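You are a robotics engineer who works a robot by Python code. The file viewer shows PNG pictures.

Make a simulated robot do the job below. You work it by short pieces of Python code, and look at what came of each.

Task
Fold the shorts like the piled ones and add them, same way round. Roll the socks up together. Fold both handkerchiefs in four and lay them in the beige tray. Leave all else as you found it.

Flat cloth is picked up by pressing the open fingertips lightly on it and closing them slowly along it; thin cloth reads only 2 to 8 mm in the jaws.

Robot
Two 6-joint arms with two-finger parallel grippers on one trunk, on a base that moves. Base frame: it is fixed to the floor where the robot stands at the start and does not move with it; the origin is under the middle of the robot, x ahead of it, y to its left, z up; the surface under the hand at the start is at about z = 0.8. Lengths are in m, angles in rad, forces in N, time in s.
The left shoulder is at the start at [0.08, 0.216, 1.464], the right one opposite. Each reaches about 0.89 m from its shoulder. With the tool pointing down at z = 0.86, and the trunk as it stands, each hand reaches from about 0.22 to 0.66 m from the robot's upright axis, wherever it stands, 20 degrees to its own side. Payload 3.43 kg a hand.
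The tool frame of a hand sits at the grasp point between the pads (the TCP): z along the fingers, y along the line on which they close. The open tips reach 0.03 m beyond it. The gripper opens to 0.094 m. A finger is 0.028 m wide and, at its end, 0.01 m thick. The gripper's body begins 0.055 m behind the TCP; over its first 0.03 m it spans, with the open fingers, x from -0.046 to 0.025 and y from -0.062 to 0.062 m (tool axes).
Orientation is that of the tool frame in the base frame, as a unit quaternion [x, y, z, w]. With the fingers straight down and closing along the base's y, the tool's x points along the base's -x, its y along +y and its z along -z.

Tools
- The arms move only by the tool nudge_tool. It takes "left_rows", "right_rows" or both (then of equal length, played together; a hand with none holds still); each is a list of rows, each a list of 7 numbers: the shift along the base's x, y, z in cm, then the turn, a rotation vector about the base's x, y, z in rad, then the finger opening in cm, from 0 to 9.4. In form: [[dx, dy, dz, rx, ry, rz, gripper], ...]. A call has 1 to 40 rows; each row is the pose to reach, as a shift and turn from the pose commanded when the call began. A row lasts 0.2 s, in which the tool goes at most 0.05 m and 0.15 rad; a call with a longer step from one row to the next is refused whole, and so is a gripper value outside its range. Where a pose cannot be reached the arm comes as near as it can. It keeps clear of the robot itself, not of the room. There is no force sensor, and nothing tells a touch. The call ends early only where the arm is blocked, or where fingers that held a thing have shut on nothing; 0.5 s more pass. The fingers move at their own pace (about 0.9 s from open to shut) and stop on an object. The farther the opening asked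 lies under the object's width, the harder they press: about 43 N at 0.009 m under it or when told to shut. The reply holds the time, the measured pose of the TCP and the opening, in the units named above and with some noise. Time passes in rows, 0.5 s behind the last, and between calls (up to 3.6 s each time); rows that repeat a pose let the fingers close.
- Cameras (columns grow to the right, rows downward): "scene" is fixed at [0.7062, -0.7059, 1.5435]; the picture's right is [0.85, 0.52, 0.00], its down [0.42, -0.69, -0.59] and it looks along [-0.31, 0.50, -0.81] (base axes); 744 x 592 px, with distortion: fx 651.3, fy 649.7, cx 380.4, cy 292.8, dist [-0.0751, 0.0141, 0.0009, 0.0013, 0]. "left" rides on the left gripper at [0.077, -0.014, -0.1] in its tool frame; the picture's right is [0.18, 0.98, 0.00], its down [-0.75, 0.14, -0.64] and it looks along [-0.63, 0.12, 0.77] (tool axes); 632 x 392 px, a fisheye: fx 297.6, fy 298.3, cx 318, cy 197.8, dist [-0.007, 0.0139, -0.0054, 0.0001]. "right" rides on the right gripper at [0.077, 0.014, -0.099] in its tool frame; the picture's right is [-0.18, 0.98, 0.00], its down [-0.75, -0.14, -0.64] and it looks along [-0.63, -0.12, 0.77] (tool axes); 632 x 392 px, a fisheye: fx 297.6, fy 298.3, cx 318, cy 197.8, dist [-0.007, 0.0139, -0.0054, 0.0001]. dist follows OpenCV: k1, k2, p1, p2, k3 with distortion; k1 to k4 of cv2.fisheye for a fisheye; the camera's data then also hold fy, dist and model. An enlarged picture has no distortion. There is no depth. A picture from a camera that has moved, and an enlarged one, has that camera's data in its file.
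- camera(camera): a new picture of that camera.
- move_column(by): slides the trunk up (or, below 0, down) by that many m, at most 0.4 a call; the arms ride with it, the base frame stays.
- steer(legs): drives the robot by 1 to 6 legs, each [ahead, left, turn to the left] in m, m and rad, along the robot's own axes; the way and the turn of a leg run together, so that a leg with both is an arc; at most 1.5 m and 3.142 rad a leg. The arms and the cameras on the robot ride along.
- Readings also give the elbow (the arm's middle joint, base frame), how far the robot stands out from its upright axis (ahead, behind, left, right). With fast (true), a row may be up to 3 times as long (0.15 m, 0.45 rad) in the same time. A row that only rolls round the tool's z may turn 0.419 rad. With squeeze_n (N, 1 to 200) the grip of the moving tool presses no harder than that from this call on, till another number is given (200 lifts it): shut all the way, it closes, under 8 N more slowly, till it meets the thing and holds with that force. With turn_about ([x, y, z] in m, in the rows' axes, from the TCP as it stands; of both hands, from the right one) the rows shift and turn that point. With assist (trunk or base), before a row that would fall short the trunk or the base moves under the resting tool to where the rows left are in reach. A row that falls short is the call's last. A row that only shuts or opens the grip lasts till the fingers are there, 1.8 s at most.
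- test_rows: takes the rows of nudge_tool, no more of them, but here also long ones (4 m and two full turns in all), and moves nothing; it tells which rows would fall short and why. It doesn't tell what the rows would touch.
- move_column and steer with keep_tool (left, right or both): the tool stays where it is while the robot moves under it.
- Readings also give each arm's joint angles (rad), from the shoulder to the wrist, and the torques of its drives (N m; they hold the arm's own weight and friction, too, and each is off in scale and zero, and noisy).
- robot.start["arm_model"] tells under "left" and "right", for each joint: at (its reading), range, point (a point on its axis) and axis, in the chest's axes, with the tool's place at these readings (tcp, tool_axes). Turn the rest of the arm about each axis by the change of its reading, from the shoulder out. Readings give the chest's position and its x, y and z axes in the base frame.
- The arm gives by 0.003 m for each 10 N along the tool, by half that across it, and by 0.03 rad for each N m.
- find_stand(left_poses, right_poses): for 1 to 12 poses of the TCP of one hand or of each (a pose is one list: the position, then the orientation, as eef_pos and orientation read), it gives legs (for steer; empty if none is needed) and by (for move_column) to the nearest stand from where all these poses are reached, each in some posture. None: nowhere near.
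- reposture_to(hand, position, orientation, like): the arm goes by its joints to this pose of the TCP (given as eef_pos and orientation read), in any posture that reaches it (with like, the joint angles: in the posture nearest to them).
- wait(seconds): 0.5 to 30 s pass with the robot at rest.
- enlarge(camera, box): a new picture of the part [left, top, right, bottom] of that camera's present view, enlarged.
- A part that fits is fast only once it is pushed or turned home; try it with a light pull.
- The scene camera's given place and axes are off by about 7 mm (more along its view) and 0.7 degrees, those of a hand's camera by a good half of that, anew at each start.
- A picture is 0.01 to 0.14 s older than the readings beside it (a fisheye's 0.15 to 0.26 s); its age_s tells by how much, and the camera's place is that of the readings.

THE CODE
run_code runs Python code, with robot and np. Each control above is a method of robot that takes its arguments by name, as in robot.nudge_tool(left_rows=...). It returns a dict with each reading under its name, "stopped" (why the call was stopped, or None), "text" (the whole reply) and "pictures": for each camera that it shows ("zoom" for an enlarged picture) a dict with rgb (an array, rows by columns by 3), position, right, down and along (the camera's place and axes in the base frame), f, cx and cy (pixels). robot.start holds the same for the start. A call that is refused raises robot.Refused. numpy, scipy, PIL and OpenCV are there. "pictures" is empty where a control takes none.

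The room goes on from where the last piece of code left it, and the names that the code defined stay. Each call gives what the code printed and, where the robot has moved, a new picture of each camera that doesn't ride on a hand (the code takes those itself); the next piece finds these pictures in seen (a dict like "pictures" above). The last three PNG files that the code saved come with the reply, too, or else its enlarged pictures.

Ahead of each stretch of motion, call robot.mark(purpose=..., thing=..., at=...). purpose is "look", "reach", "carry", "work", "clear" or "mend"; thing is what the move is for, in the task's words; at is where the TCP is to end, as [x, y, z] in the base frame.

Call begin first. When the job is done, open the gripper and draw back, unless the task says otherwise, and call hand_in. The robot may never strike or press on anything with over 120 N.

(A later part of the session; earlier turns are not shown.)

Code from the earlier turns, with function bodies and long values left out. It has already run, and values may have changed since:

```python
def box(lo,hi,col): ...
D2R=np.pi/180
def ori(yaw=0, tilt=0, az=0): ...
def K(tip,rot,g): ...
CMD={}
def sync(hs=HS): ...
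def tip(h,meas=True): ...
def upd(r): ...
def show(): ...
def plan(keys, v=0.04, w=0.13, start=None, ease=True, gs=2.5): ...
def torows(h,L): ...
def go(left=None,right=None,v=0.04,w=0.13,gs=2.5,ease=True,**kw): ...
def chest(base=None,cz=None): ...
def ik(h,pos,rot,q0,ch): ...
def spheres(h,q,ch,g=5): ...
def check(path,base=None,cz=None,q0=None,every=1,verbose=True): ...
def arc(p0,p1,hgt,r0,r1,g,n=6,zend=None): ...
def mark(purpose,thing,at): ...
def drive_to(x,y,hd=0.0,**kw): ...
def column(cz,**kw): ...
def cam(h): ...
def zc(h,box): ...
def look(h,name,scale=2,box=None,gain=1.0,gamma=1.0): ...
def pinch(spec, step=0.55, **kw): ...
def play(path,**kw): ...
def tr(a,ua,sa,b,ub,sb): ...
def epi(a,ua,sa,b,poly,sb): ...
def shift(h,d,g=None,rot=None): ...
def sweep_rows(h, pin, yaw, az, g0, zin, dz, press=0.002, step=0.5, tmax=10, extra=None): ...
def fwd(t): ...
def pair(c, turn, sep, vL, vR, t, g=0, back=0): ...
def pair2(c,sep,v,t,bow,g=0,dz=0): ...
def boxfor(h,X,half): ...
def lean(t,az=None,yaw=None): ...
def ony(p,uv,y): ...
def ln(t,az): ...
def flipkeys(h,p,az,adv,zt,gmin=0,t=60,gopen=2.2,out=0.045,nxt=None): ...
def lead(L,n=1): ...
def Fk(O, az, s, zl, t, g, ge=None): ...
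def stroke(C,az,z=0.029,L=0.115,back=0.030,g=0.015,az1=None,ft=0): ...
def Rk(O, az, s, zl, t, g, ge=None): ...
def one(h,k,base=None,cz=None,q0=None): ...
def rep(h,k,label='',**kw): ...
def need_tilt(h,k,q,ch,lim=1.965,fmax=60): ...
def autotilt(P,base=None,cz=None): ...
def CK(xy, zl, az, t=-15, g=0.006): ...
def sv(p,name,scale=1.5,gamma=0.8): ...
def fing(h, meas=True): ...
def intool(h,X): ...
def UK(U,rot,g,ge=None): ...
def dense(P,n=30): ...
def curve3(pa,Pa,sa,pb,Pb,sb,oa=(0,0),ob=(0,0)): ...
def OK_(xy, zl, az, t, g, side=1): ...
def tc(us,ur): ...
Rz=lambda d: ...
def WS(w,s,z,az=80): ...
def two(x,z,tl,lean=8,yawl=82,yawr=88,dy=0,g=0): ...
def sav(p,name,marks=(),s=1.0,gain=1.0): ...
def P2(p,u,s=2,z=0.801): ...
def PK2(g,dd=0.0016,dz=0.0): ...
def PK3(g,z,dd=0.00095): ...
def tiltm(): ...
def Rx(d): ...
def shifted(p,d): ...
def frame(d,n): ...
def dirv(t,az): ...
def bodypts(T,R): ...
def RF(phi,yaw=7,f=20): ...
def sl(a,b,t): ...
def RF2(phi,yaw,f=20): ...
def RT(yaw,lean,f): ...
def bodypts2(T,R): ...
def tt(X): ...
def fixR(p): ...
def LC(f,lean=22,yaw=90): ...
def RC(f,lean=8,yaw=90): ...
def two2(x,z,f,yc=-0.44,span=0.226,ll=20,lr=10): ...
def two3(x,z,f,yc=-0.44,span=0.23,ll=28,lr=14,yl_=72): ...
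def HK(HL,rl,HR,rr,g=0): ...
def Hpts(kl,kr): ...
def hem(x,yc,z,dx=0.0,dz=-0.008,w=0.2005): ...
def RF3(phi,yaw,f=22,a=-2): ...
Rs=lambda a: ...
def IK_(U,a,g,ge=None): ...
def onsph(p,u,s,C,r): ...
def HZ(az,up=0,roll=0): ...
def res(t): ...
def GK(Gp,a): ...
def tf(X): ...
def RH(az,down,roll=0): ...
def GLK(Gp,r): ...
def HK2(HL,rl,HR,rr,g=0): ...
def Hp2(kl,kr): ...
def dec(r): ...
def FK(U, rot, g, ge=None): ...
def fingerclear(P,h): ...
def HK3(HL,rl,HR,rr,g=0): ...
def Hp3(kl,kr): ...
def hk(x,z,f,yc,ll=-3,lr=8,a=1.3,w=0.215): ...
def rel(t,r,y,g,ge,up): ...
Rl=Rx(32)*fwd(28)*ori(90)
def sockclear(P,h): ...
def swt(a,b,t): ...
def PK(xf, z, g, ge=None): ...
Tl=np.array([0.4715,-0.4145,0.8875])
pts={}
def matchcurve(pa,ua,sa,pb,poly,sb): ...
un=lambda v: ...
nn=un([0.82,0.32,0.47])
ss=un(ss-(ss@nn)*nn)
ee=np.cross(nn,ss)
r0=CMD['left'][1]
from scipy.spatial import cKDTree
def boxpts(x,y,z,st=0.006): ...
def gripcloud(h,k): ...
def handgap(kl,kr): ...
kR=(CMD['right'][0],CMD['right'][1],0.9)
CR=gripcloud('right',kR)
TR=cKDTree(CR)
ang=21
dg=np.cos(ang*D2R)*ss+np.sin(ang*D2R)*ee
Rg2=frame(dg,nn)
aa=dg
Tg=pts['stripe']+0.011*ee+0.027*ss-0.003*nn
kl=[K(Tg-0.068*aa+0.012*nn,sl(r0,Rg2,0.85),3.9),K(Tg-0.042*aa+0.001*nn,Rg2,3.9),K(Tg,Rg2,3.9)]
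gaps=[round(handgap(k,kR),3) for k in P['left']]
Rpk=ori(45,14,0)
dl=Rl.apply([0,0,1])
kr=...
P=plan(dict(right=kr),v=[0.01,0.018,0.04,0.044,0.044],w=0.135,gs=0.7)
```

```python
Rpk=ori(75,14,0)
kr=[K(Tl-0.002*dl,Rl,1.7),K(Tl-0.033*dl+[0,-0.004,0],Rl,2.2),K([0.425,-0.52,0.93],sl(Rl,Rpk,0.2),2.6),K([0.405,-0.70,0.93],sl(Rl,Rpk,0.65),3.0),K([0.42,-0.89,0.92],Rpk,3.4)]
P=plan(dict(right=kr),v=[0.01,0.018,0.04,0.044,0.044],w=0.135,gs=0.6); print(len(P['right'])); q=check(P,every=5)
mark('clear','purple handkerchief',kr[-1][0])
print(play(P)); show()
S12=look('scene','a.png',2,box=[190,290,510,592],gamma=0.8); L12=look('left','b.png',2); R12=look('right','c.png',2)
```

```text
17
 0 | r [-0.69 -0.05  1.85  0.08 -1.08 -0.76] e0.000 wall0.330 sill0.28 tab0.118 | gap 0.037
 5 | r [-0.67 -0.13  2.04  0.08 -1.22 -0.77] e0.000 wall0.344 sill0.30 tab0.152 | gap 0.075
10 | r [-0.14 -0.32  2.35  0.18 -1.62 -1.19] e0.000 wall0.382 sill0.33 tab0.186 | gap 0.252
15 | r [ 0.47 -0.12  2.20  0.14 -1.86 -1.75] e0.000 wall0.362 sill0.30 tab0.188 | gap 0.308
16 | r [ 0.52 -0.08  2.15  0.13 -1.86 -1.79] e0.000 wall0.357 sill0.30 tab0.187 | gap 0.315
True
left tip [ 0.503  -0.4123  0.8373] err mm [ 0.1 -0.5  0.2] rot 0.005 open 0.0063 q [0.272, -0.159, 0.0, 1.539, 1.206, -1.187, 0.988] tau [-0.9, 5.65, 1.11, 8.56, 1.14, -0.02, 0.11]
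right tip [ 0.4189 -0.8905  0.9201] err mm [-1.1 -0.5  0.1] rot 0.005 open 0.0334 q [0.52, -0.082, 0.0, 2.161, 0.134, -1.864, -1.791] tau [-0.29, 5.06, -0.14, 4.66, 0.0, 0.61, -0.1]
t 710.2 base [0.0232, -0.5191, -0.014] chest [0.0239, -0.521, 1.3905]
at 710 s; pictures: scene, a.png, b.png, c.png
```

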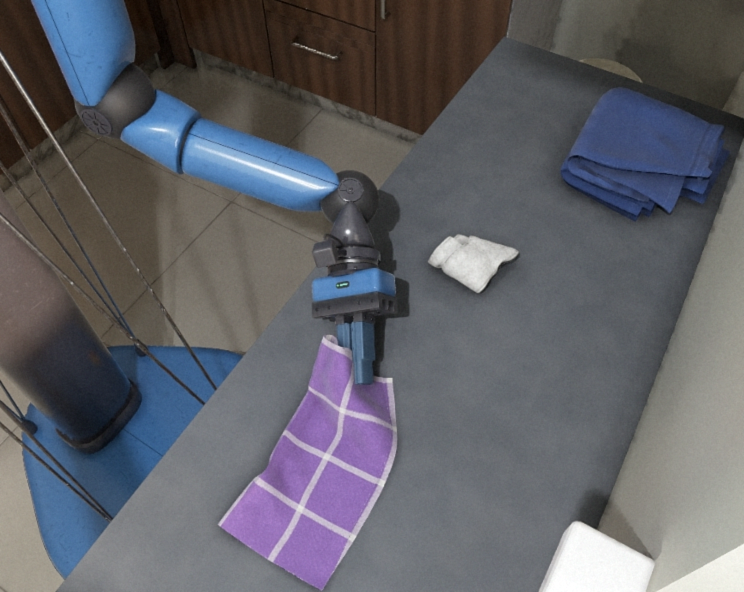

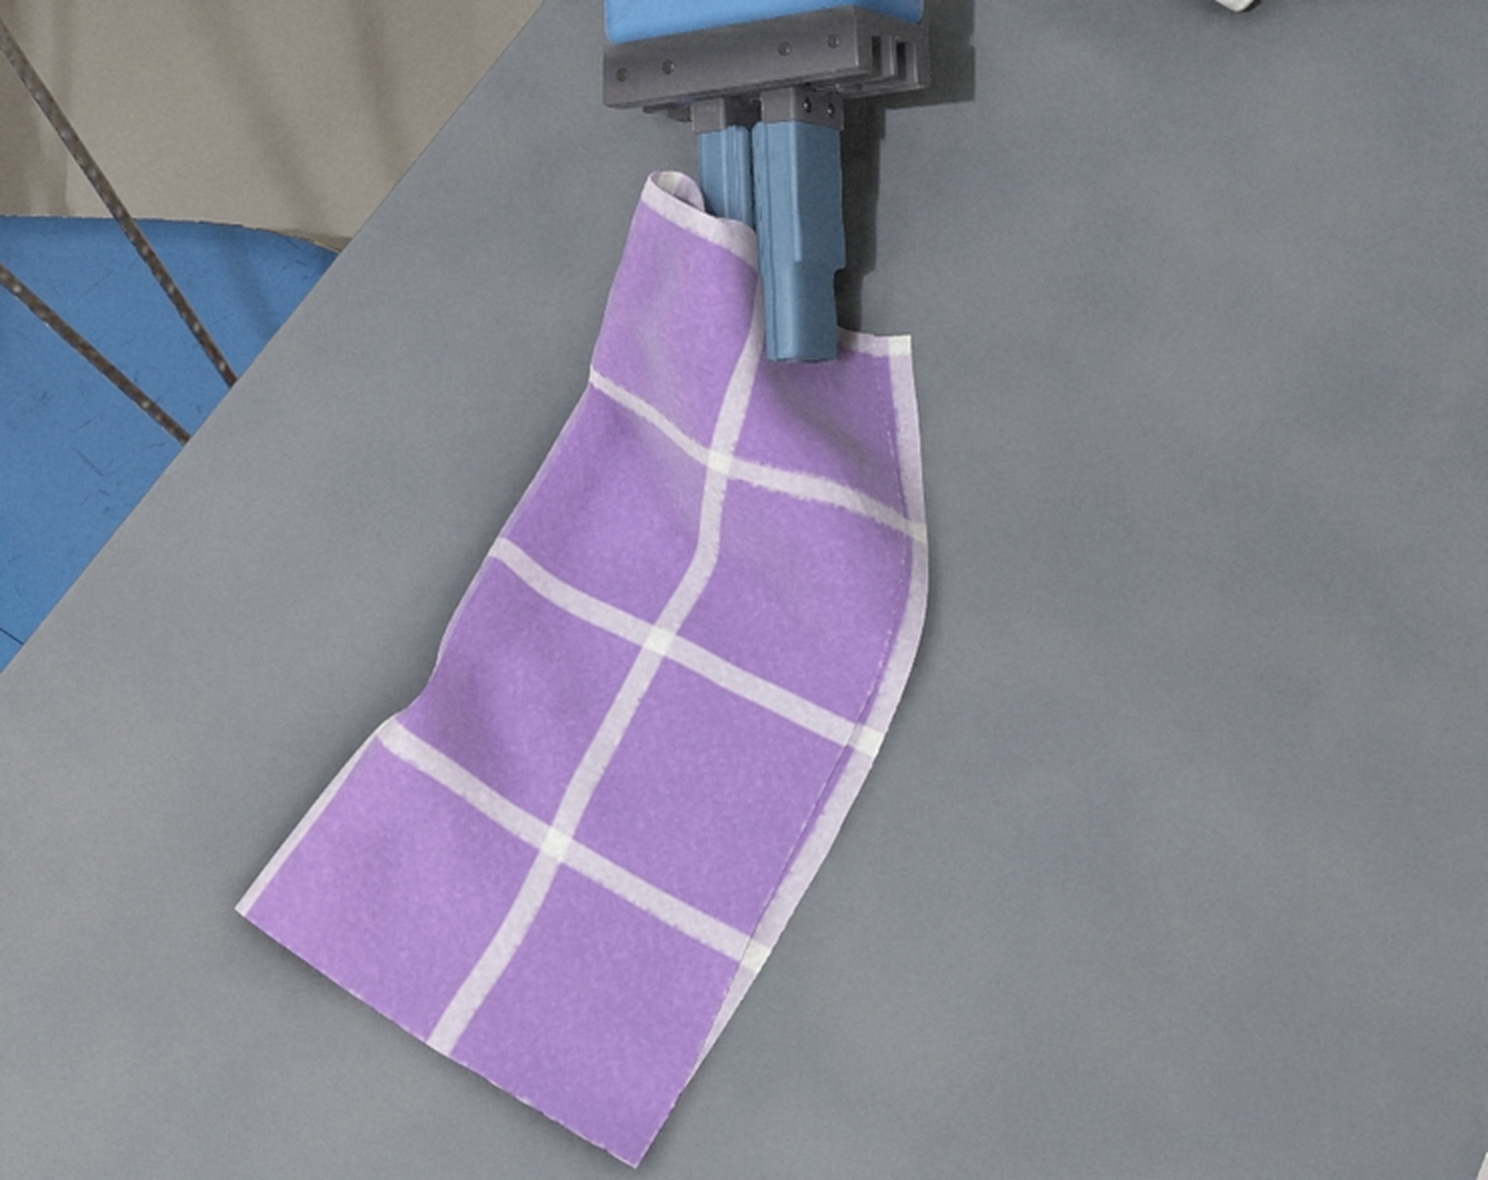

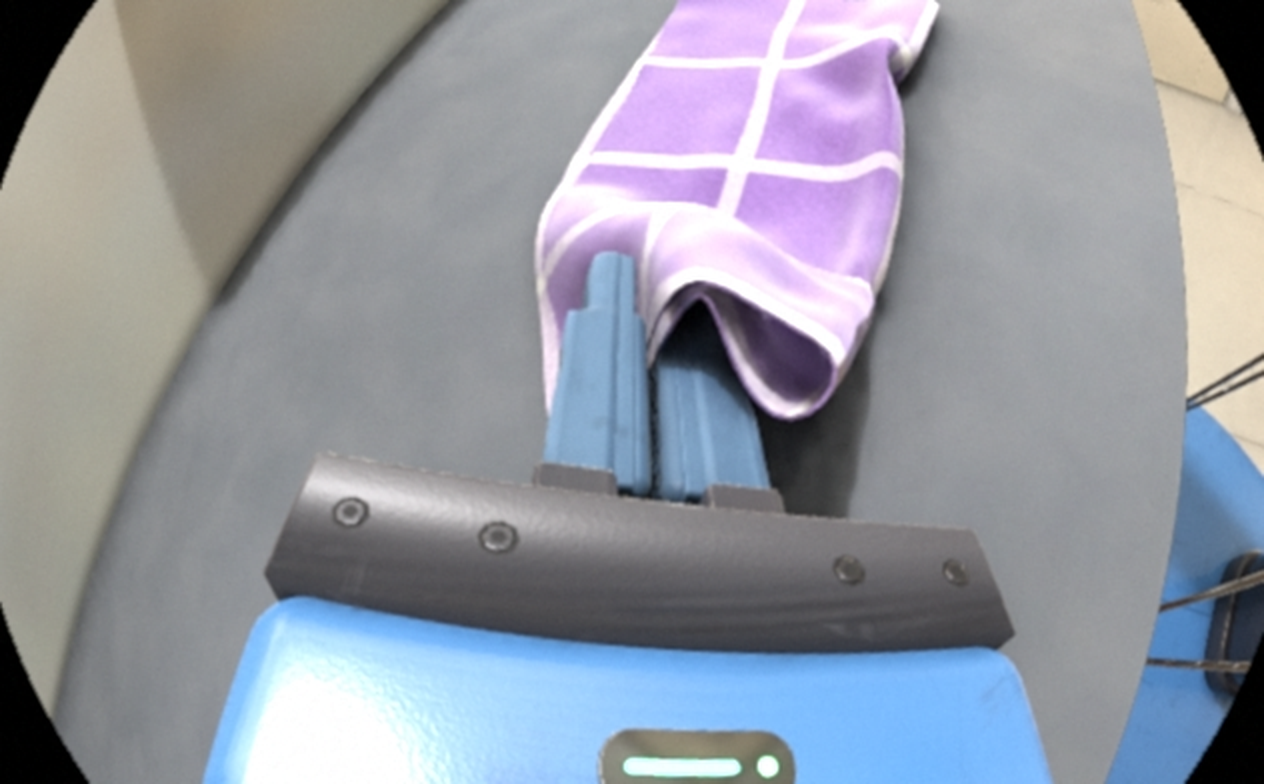

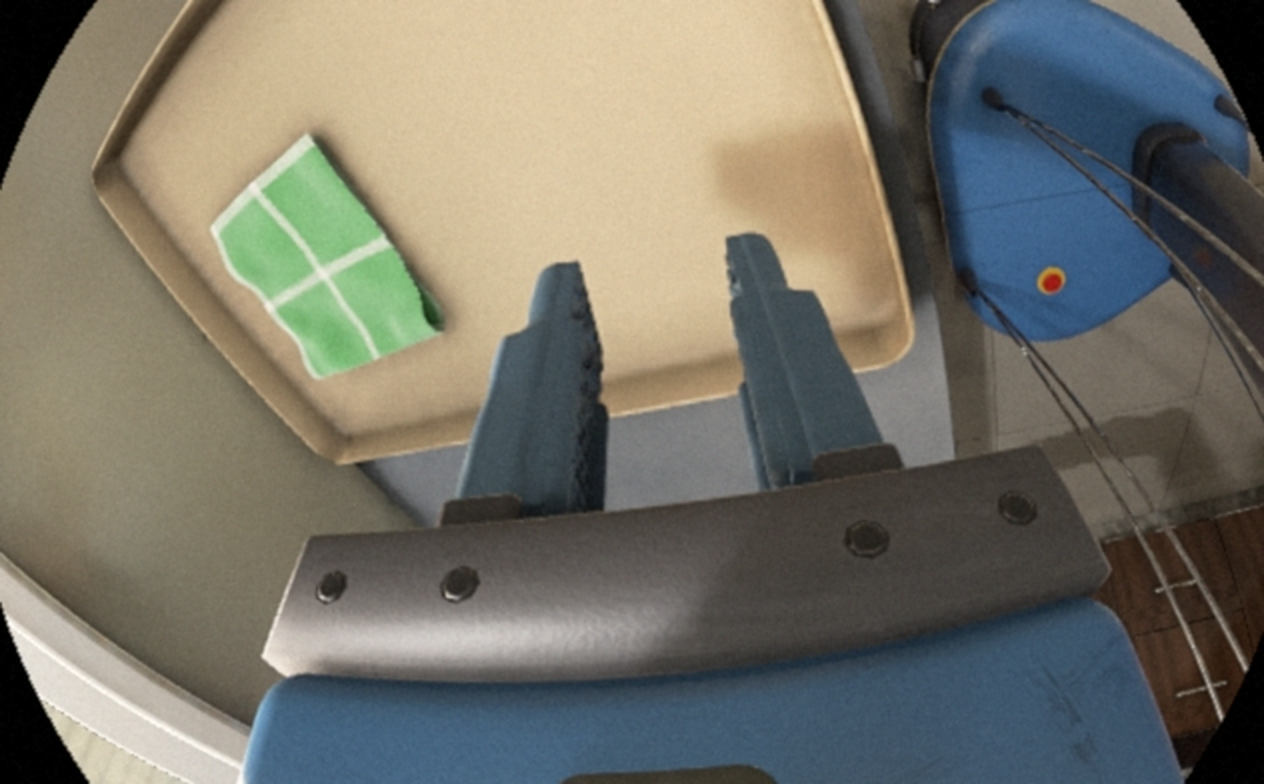

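```python
r0=CMD['left'][1]
F3=lambda phi,yaw,f=20: RF3(phi,yaw,f=f,a=1)
kl=[K([0.514,-0.435,0.872],sl(r0,F3(0,14),0.45),0),K([0.523,-0.488,0.897],F3(0,14),0),K([0.524,-0.538,0.884],F3(24,28),0)]
P=plan(dict(left=kl),v=0.018,w=0.11); print(len(P['left'])); q=check(P,every=3)
kl2=[K([0.5235,-0.575,0.848],F3(33,26),0),K([0.522,-0.597,0.815],F3(34,12),0)]
P2_=plan(dict(left=kl+kl2),v=0.03,w=0.14); print(robot.test_rows(left_rows=torows('left',P2_['left']))['text']); q=check(P2_,every=50)
mark('work','purple handkerchief',kl[-1][0])
print(play(P)); show()
S13=look('scene','a.png',2,box=[190,330,480,592],gamma=0.8); L13=look('left','b.png',2)
```

```text
22
 0 | l [ 0.26 -0.15  1.56  1.17 -1.19  0.99] e0.000 wall0.300 sill0.33 tab0.037 | gap 0.315
 3 | l [ 0.18 -0.12  1.70  0.92 -1.28  1.00] e0.000 wall0.291 sill0.31 tab0.066 | gap 0.318
 6 | l [ 0.06 -0.08  1.80  0.68 -1.37  0.99] e0.000 wall0.281 sill0.28 tab0.095 | gap 0.319
 9 | l [-0.07 -0.03  1.87  0.45 -1.47  0.94] e0.000 wall0.277 sill0.25 tab0.120 | gap 0.317
12 | l [-0.23  0.02  1.90  0.21 -1.56  0.87] e0.000 wall0.278 sill0.23 tab0.144 | gap 0.309
15 | l [-0.39  0.08  1.88 -0.04 -1.63  0.78] e0.000 wall0.280 sill0.23 tab0.161 | gap 0.283
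18 | l [-0.59  0.16  1.75 -0.32 -1.69  0.85] e0.000 wall0.281 sill0.23 tab0.164 | gap 0.246
21 | l [-0.75  0.33  1.44 -0.55 -1.77  1.08] e0.000 wall0.280 sill0.23 tab0.138 | gap 0.177
every row is in reach
 0 | l [ 0.25 -0.15  1.57  1.15 -1.20  0.99] e0.000 wall0.300 sill0.33 tab0.039 | gap 0.315
20 | l [-0.88  0.62  0.69 -0.63 -1.56  1.10] e0.000 wall0.282 sill0.25 tab0.052 | gap 0.085
True
left tip [ 0.5239 -0.5384  0.8843] err mm [-0.1 -0.4  0.3] rot 0.009 open 0.0063 q [-0.75, 0.316, 0.0, 1.457, -0.555, -1.766, 1.084] tau [-0.31, 14.19, 1.1, 8.51, -0.55, 0.19, 0.05]
right tip [ 0.4192 -0.8905  0.9198] err mm [-0.8 -0.5 -0.2] rot 0.005 open 0.0334 q [0.518, -0.084, 0.0, 2.159, 0.133, -1.862, -1.791] tau [0.23, 5.59, -0.27, 4.71, 0.14, 0.44, -0.17]
t 715.3 base [0.0232, -0.519, -0.014] chest [0.024, -0.521, 1.3905]
at 717 s; pictures: scene, a.png, b.png
```

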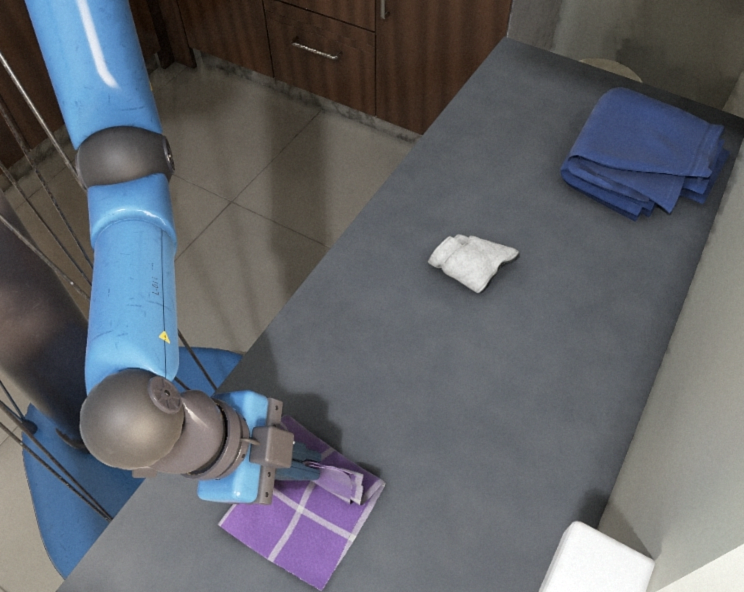

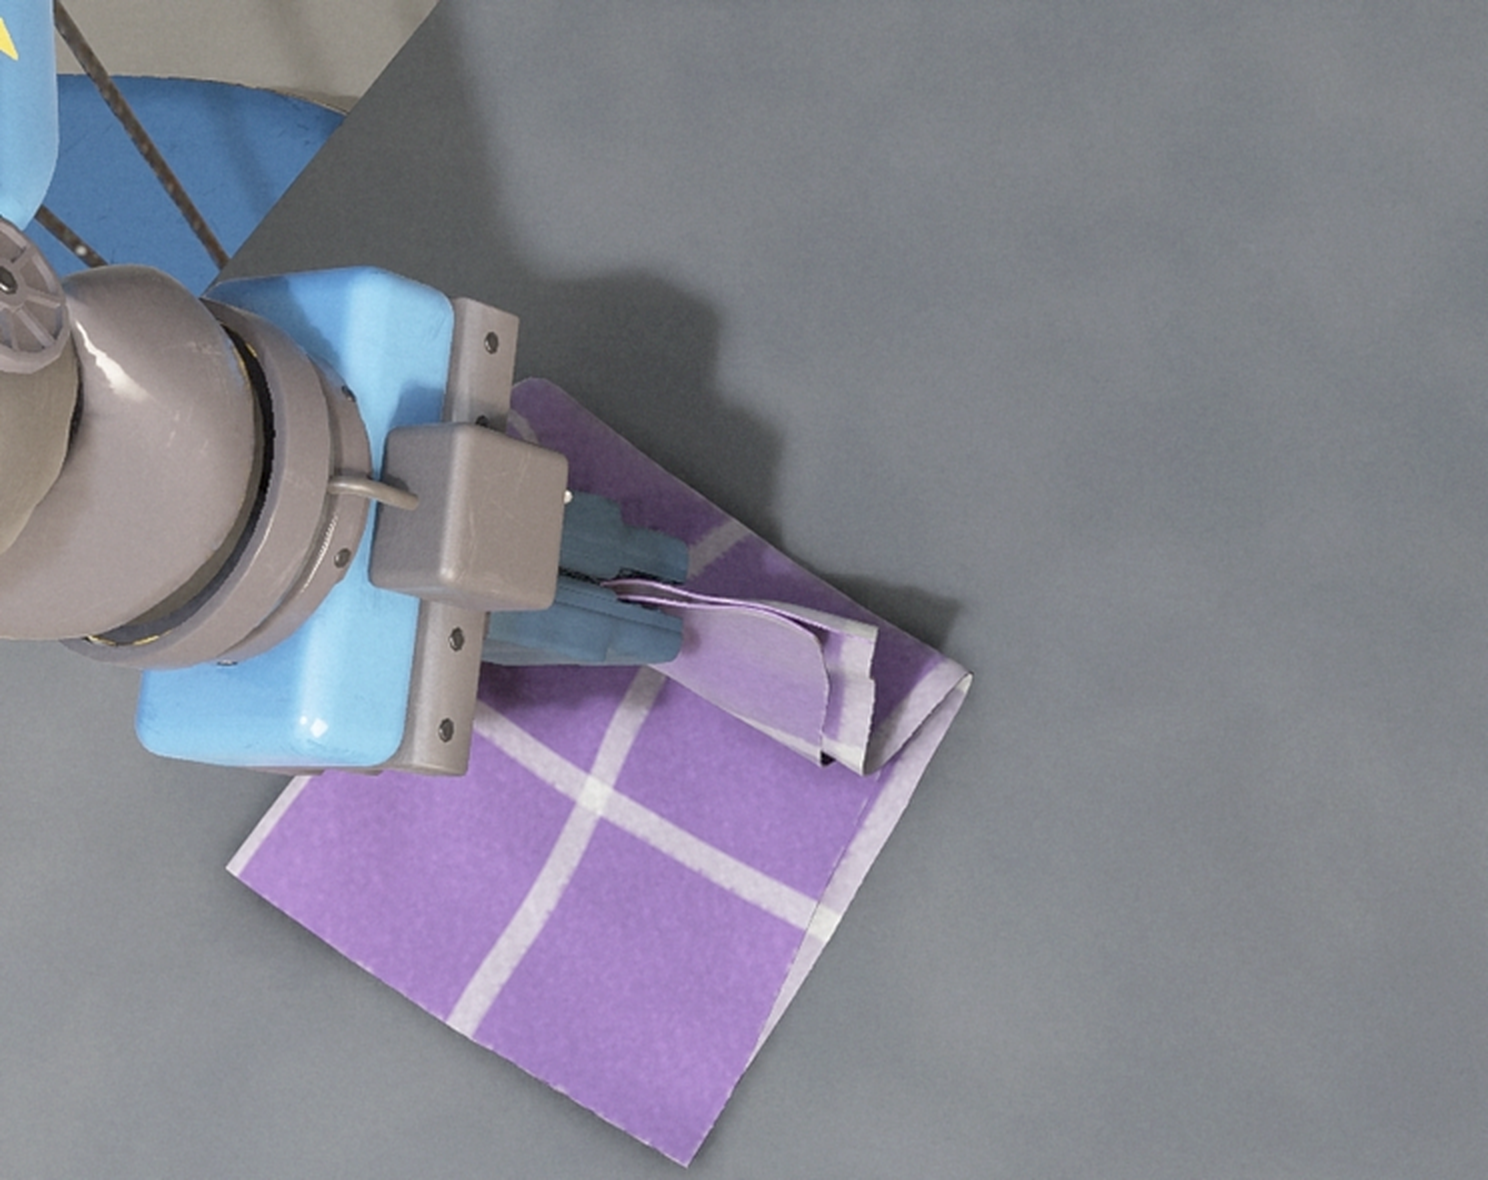

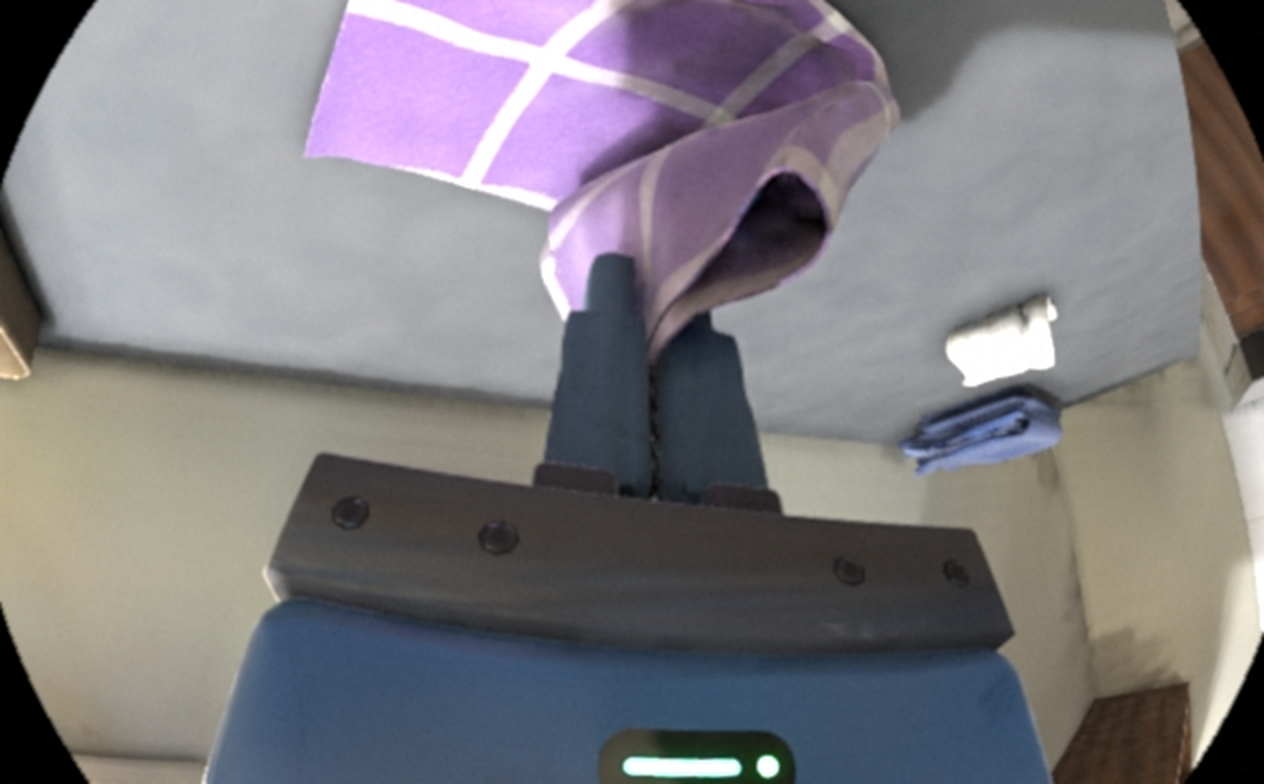

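```python
Ss=shifted(S13,np.array([0.001,-0.0045,0]))
print('ends',P2(Ss,(226,868),2,0.805),P2(Ss,(688,1167),2,0.803),'fold2 far',P2(Ss,(972,675),2,0.81),'fold2 near',P2(Ss,(535,378),2,0.815))
P=plan(dict(left=kl2),v=0.014,w=0.09); print(len(P['left']))
print('body low',bodypts2(np.array([0.522,-0.597,0.815]),F3(34,12))[:,2].min(), handgap(kl2[-1],CMD['right']))
mark('work','purple handkerchief',kl2[-1][0])
print(play(P)); show()
S14=look('scene','a.png',2,box=[190,380,430,592],gamma=0.8); L14=look('left','b.png',2)
```

```text
ends [ 0.4509 -0.6288  0.805 ] [ 0.5897 -0.6263  0.803 ] fold2 far [ 0.5883 -0.4905  0.81  ] fold2 near [ 0.4431 -0.4826  0.815 ]
8
body low 0.8411208276793001 0.09592104262229831
True
left tip [ 0.522  -0.5978  0.8152] err mm [ 0.  -0.8  0.2] rot 0.004 open 0.0063 q [-0.876, 0.606, 0.0, 0.71, -0.635, -1.573, 1.089] tau [-0.67, 18.26, 1.42, 7.68, -0.63, -0.3, 0.07]
right tip [ 0.4194 -0.8908  0.9195] err mm [-0.6 -0.8 -0.5] rot 0.005 open 0.0334 q [0.518, -0.084, 0.0, 2.159, 0.133, -1.862, -1.791] tau [0.22, 5.69, 0.05, 4.48, 0.13, 0.44, -0.19]
t 718.9 base [0.0233, -0.5191, -0.014] chest [0.0243, -0.5216, 1.3905]
at 719 s; pictures: scene, a.png, b.png
```

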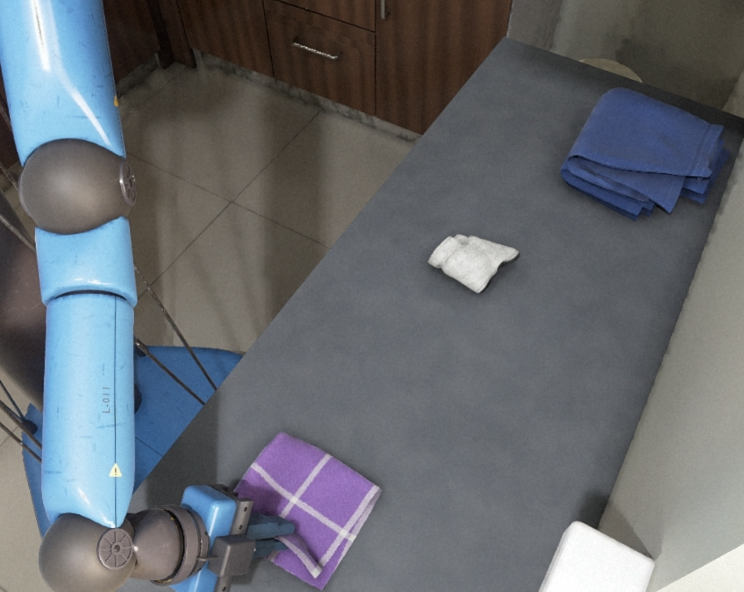

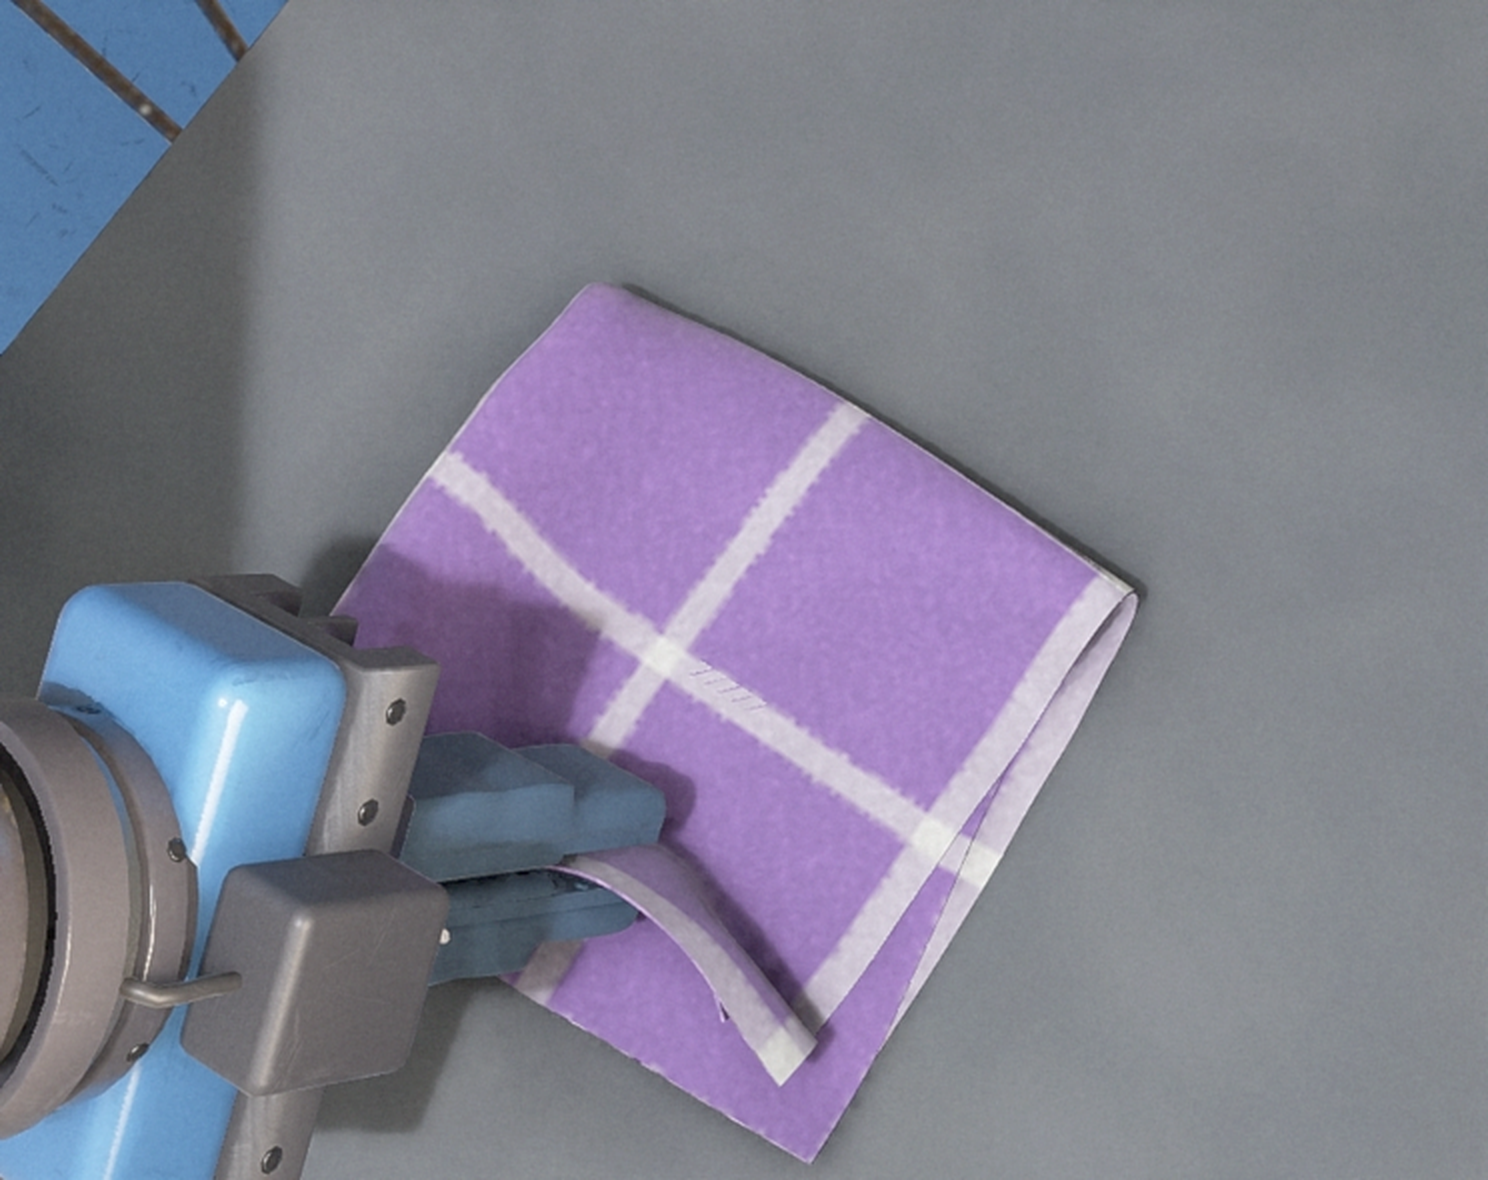

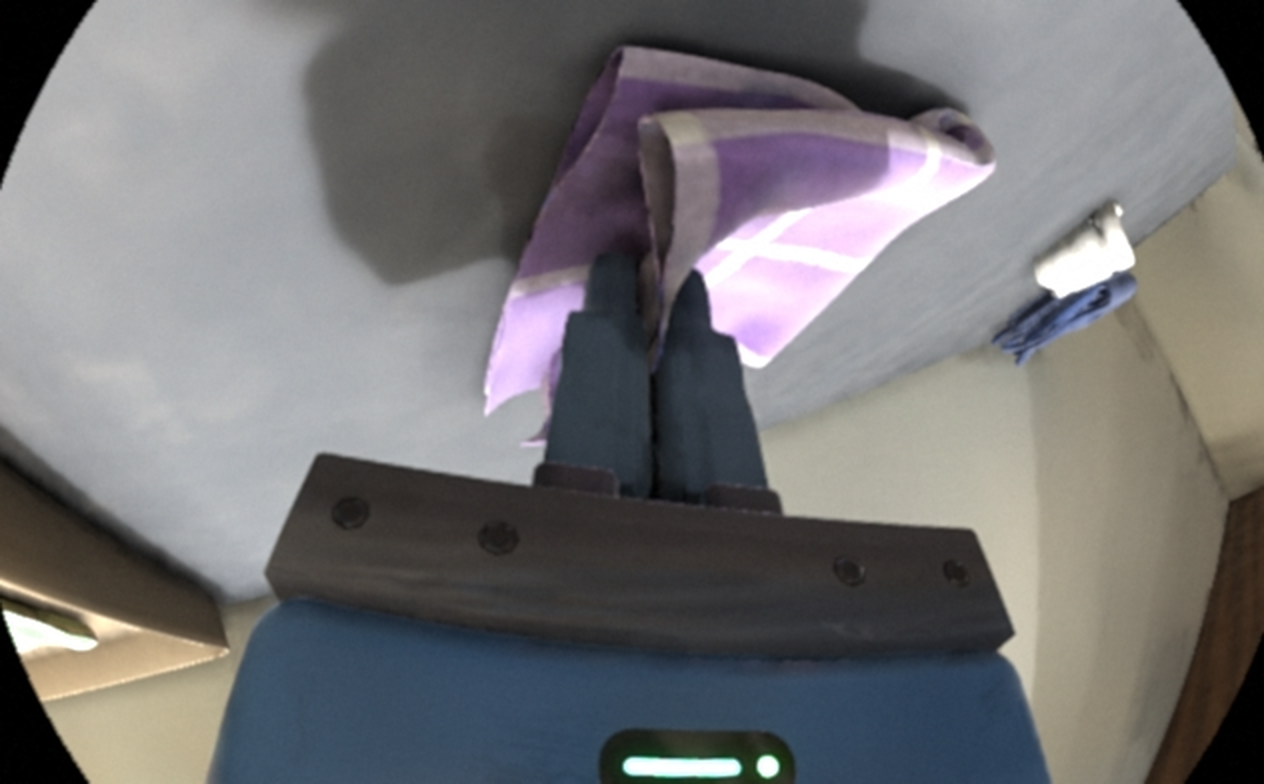

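```python
Ss=shifted(S14,np.array([0.0,-0.0045,0]))
for n,u,z in [('fold2 far',(1137,595),0.808),('fold2 near',(592,283),0.815),('fold2 mid',(857,405),0.812),('lower end',(810,1163),0.803),('lower stripe',(988,873),0.801),('upper stripe',(945,845),0.807),('upper cross',(663,655),0.807),('upper near',(437,465),0.818),('upper corner',(780,1086),0.825),('lower stripe end',(533,993),0.803)]:
    print(n,P2(Ss,u,2,z))
print('upper near stripe',tr(Ss,(437,465),2,L14,(905,125),2),'cross',tr(Ss,(663,655),2,L14,(752,245),2),'corner',tr(Ss,(780,1086),2,L14,(521,443),2))
print('lower loop',P2(L14,(622,46),2,0.806),P2(L14,(800,78),2,0.806))
```

```text
fold2 far [ 0.5864 -0.4992  0.808 ]
fold2 near [ 0.4485 -0.5036  0.815 ]
fold2 mid [ 0.5134 -0.496   0.812 ]
lower end [ 0.5882 -0.6264  0.803 ]
lower stripe [ 0.5885 -0.5621  0.801 ]
upper stripe [ 0.579  -0.5631  0.807 ]
upper cross [ 0.5074 -0.5611  0.807 ]
upper near [ 0.4456 -0.555   0.818 ]
upper corner [ 0.5792 -0.6206  0.825 ]
lower stripe end [ 0.5232 -0.6289  0.803 ]
upper near stripe (array([ 0.4498, -0.5576,  0.8194]), np.float64(0.004)) cross (array([ 0.5082, -0.5618,  0.8088]), np.float64(0.0005)) corner (array([ 0.5785, -0.6194,  0.8225]), np.float64(0.0009))
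lower loop [ 0.4536 -0.6263  0.806 ] [ 0.4546 -0.5842  0.806 ]
at 719 s; pictures: none, as the robot has not moved
```

```python
rl=CMD['left'][1]; T=tip('left',False)+[0.0085,0.004,-0.001]; dz=rl.apply([0,0,1]); dy=rl.apply([0,1,0]); print(dy,dz)
Rhome=ori(-15,24,0)
kl=[K(T,rl,0),K(T+0.0065*dy-0.001*dz,rl,1.9),K(T+0.007*dy-0.018*dz,rl,2.0),K(T+0.008*dy-0.042*dz,rl,2.1),K([0.505,-0.588,0.89],F3(26,10),2.3),K([0.475,-0.45,0.935],sl(rl,Rhome,0.65),2.8),K([0.42,-0.29,0.96],Rhome,3.5)]
P=plan(dict(left=kl),v=[0.005,0.01,0.01,0.014,0.03,0.042,0.042],w=0.12,gs=0.7); print(len(P['left'])); q=check(P,every=4)
print(min(handgap(k,CMD['right']) for k in P['left'][:12]))
mark('clear','purple handkerchief',kl[-1][0])
print(play(P)); show()
S15=look('scene','a.png',2,box=[190,380,430,592],gamma=0.8); L15=look('left','b.png',2)
```

```text
[-0.2102  0.8471  0.488 ] [ 0.3328  0.5314 -0.779 ]
19
 0 | l [-0.87  0.63  0.67 -0.64 -1.55  1.10] e0.000 wall0.278 sill0.25 tab0.051 | gap 0.087
 4 | l [-0.86  0.60  0.73 -0.64 -1.57  1.07] e0.000 wall0.274 sill0.25 tab0.054 | gap 0.094
 8 | l [-0.90  0.56  0.94 -0.62 -1.71  1.01] e0.000 wall0.290 sill0.25 tab0.094 | gap 0.072
12 | l [-0.72  0.12  1.87 -0.50 -1.83  0.51] e0.000 wall0.321 sill0.27 tab0.179 | gap 0.208
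16 | l [-0.23 -0.22  2.35 -0.17 -1.73 -0.03] e0.000 wall0.361 sill0.35 tab0.216 | gap 0.317
18 | l [ 0.08 -0.29  2.44  0.03 -1.73 -0.32] e0.000 wall0.382 sill0.40 tab0.225 | gap 0.319
0.0748540191766606
True
left tip [ 0.4199 -0.2907  0.96  ] err mm [-0.1 -0.7 -0. ] rot 0.010 open 0.0352 q [0.098, -0.293, 0.0, 2.438, 0.042, -1.724, -0.328] tau [-1.75, 2.47, 0.64, 8.02, 0.02, 0.64, 0.16]
right tip [ 0.4194 -0.8907  0.9196] err mm [-0.6 -0.7 -0.4] rot 0.005 open 0.0334 q [0.518, -0.084, 0.0, 2.159, 0.133, -1.862, -1.791] tau [-0.06, 5.35, -0.18, 4.6, 0.07, 0.42, -0.13]
t 723.7 base [0.0233, -0.5191, -0.014] chest [0.0243, -0.5214, 1.3905]
at 724 s; pictures: scene, a.png, b.png
```

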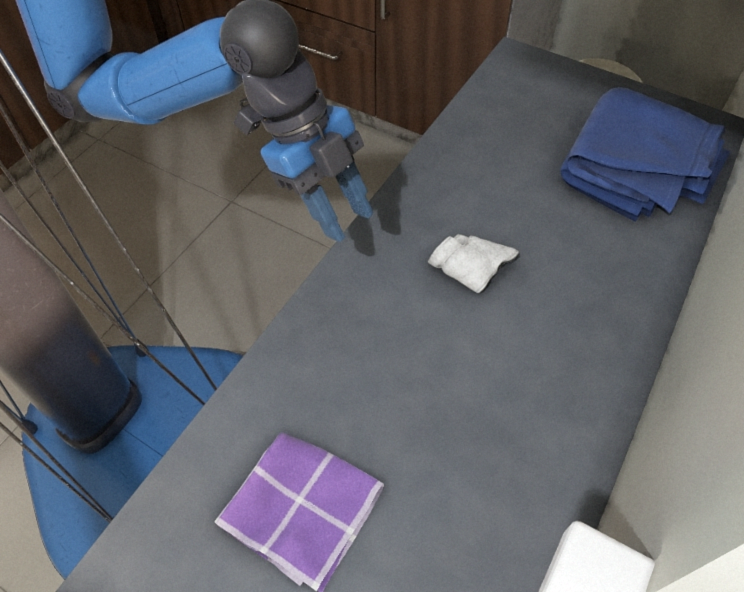

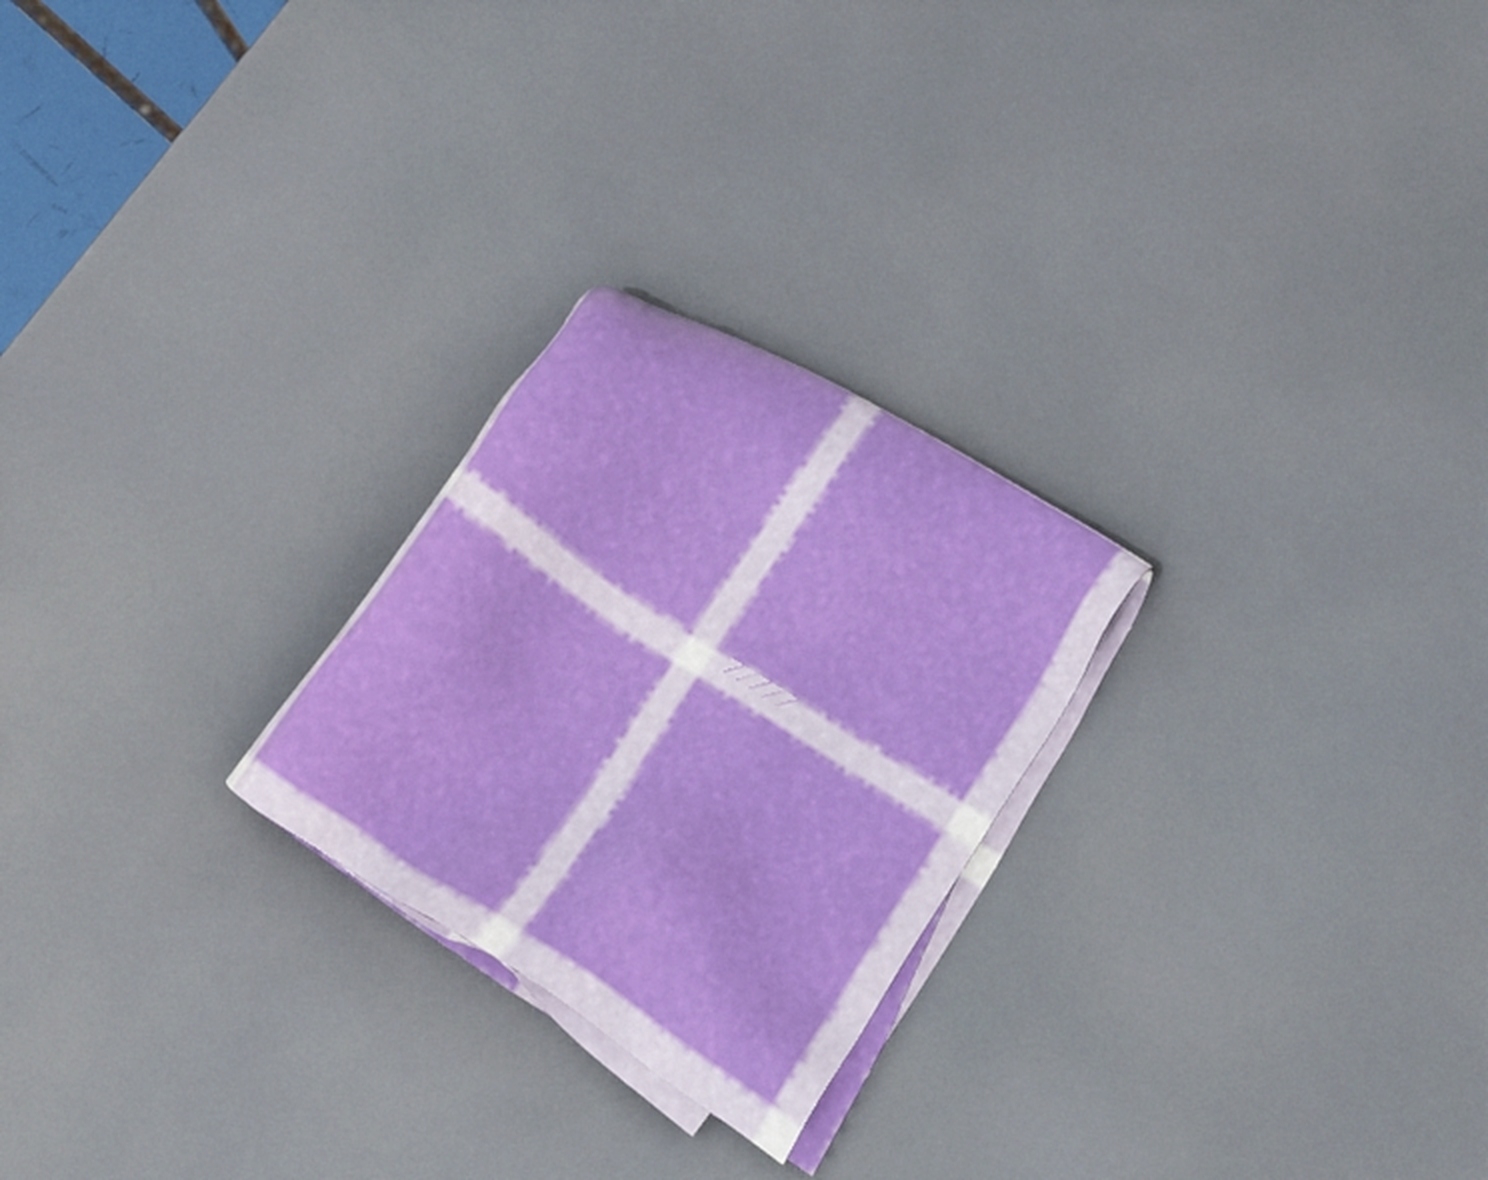

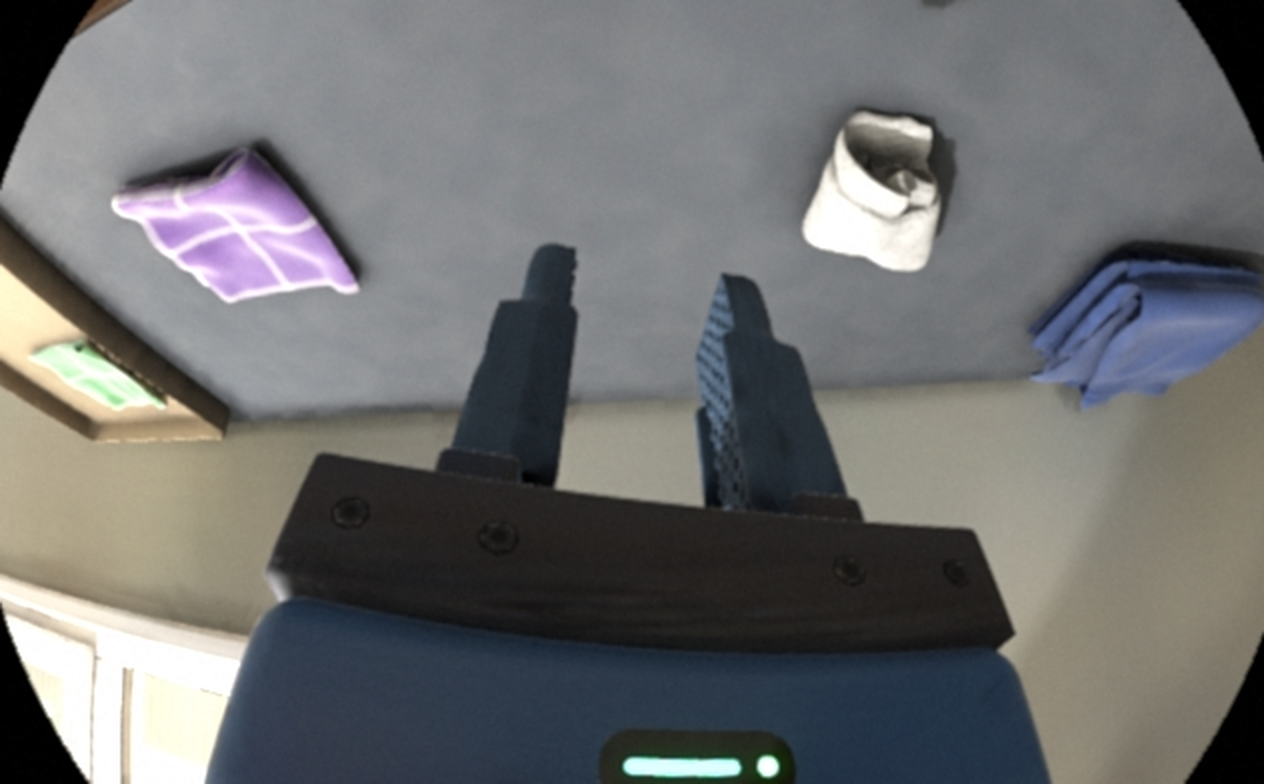

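```python
Lz=look('left','b.png',2,box=[45,55,190,165],gamma=0.8)
Ss=shifted(S15,np.array([0.0,-0.0045,0]))
for n,a,b in [('centre corner',(592,288),(249,150)),('near stripe',(452,487),(178,192)),('near right',(226,783),(113,203)),('cross',(693,653),(238,229)),('fold2 far',(1153,570),(356,290))]:
    print(n,tr(Ss,a,2,L15,b,2))
Rf=fixR(R12)
print('tray floor',[P2(Rf,u,2,0.803) for u in ((120,160),(350,436),(880,330))])
print('rim',[P2(Rf,u,2,0.835) for u in ((93,180),(337,462),(905,358),(822,5),(700,402))])
print('green',[P2(Rf,u,2,0.806) for u in ((308,133),(211,228),(315,380),(443,328),(390,240))])
```

```text
centre corner (array([ 0.4497, -0.5012,  0.8097]), np.float64(0.003))
near stripe (array([ 0.4548, -0.5564,  0.8214]), np.float64(0.0028))
near right (array([ 0.451 , -0.6275,  0.8125]), np.float64(0.0038))
cross (array([ 0.513 , -0.5554,  0.803 ]), np.float64(0.002))
fold2 far (array([ 0.5871, -0.4935,  0.8107]), np.float64(0.0002))
tray floor [array([ 0.7897, -1.0699,  0.803 ]), array([ 0.7863, -0.7739,  0.803 ]), array([ 0.3734, -0.7729,  0.803 ])]
rim [array([ 0.7809, -1.0675,  0.835 ]), array([ 0.7753, -0.7764,  0.835 ]), array([ 0.3632, -0.7805,  0.835 ]), array([ 0.3576, -0.9338,  0.835 ]), array([ 0.4656, -0.7758,  0.835 ])]
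green [array([ 0.6034, -0.9813,  0.806 ]), array([ 0.7364, -0.978 ,  0.806 ]), array([ 0.7599, -0.8375,  0.806 ]), array([ 0.6073, -0.8424,  0.806 ]), array([ 0.5991, -0.9055,  0.806 ])]
at 724 s; pictures: b.png
```

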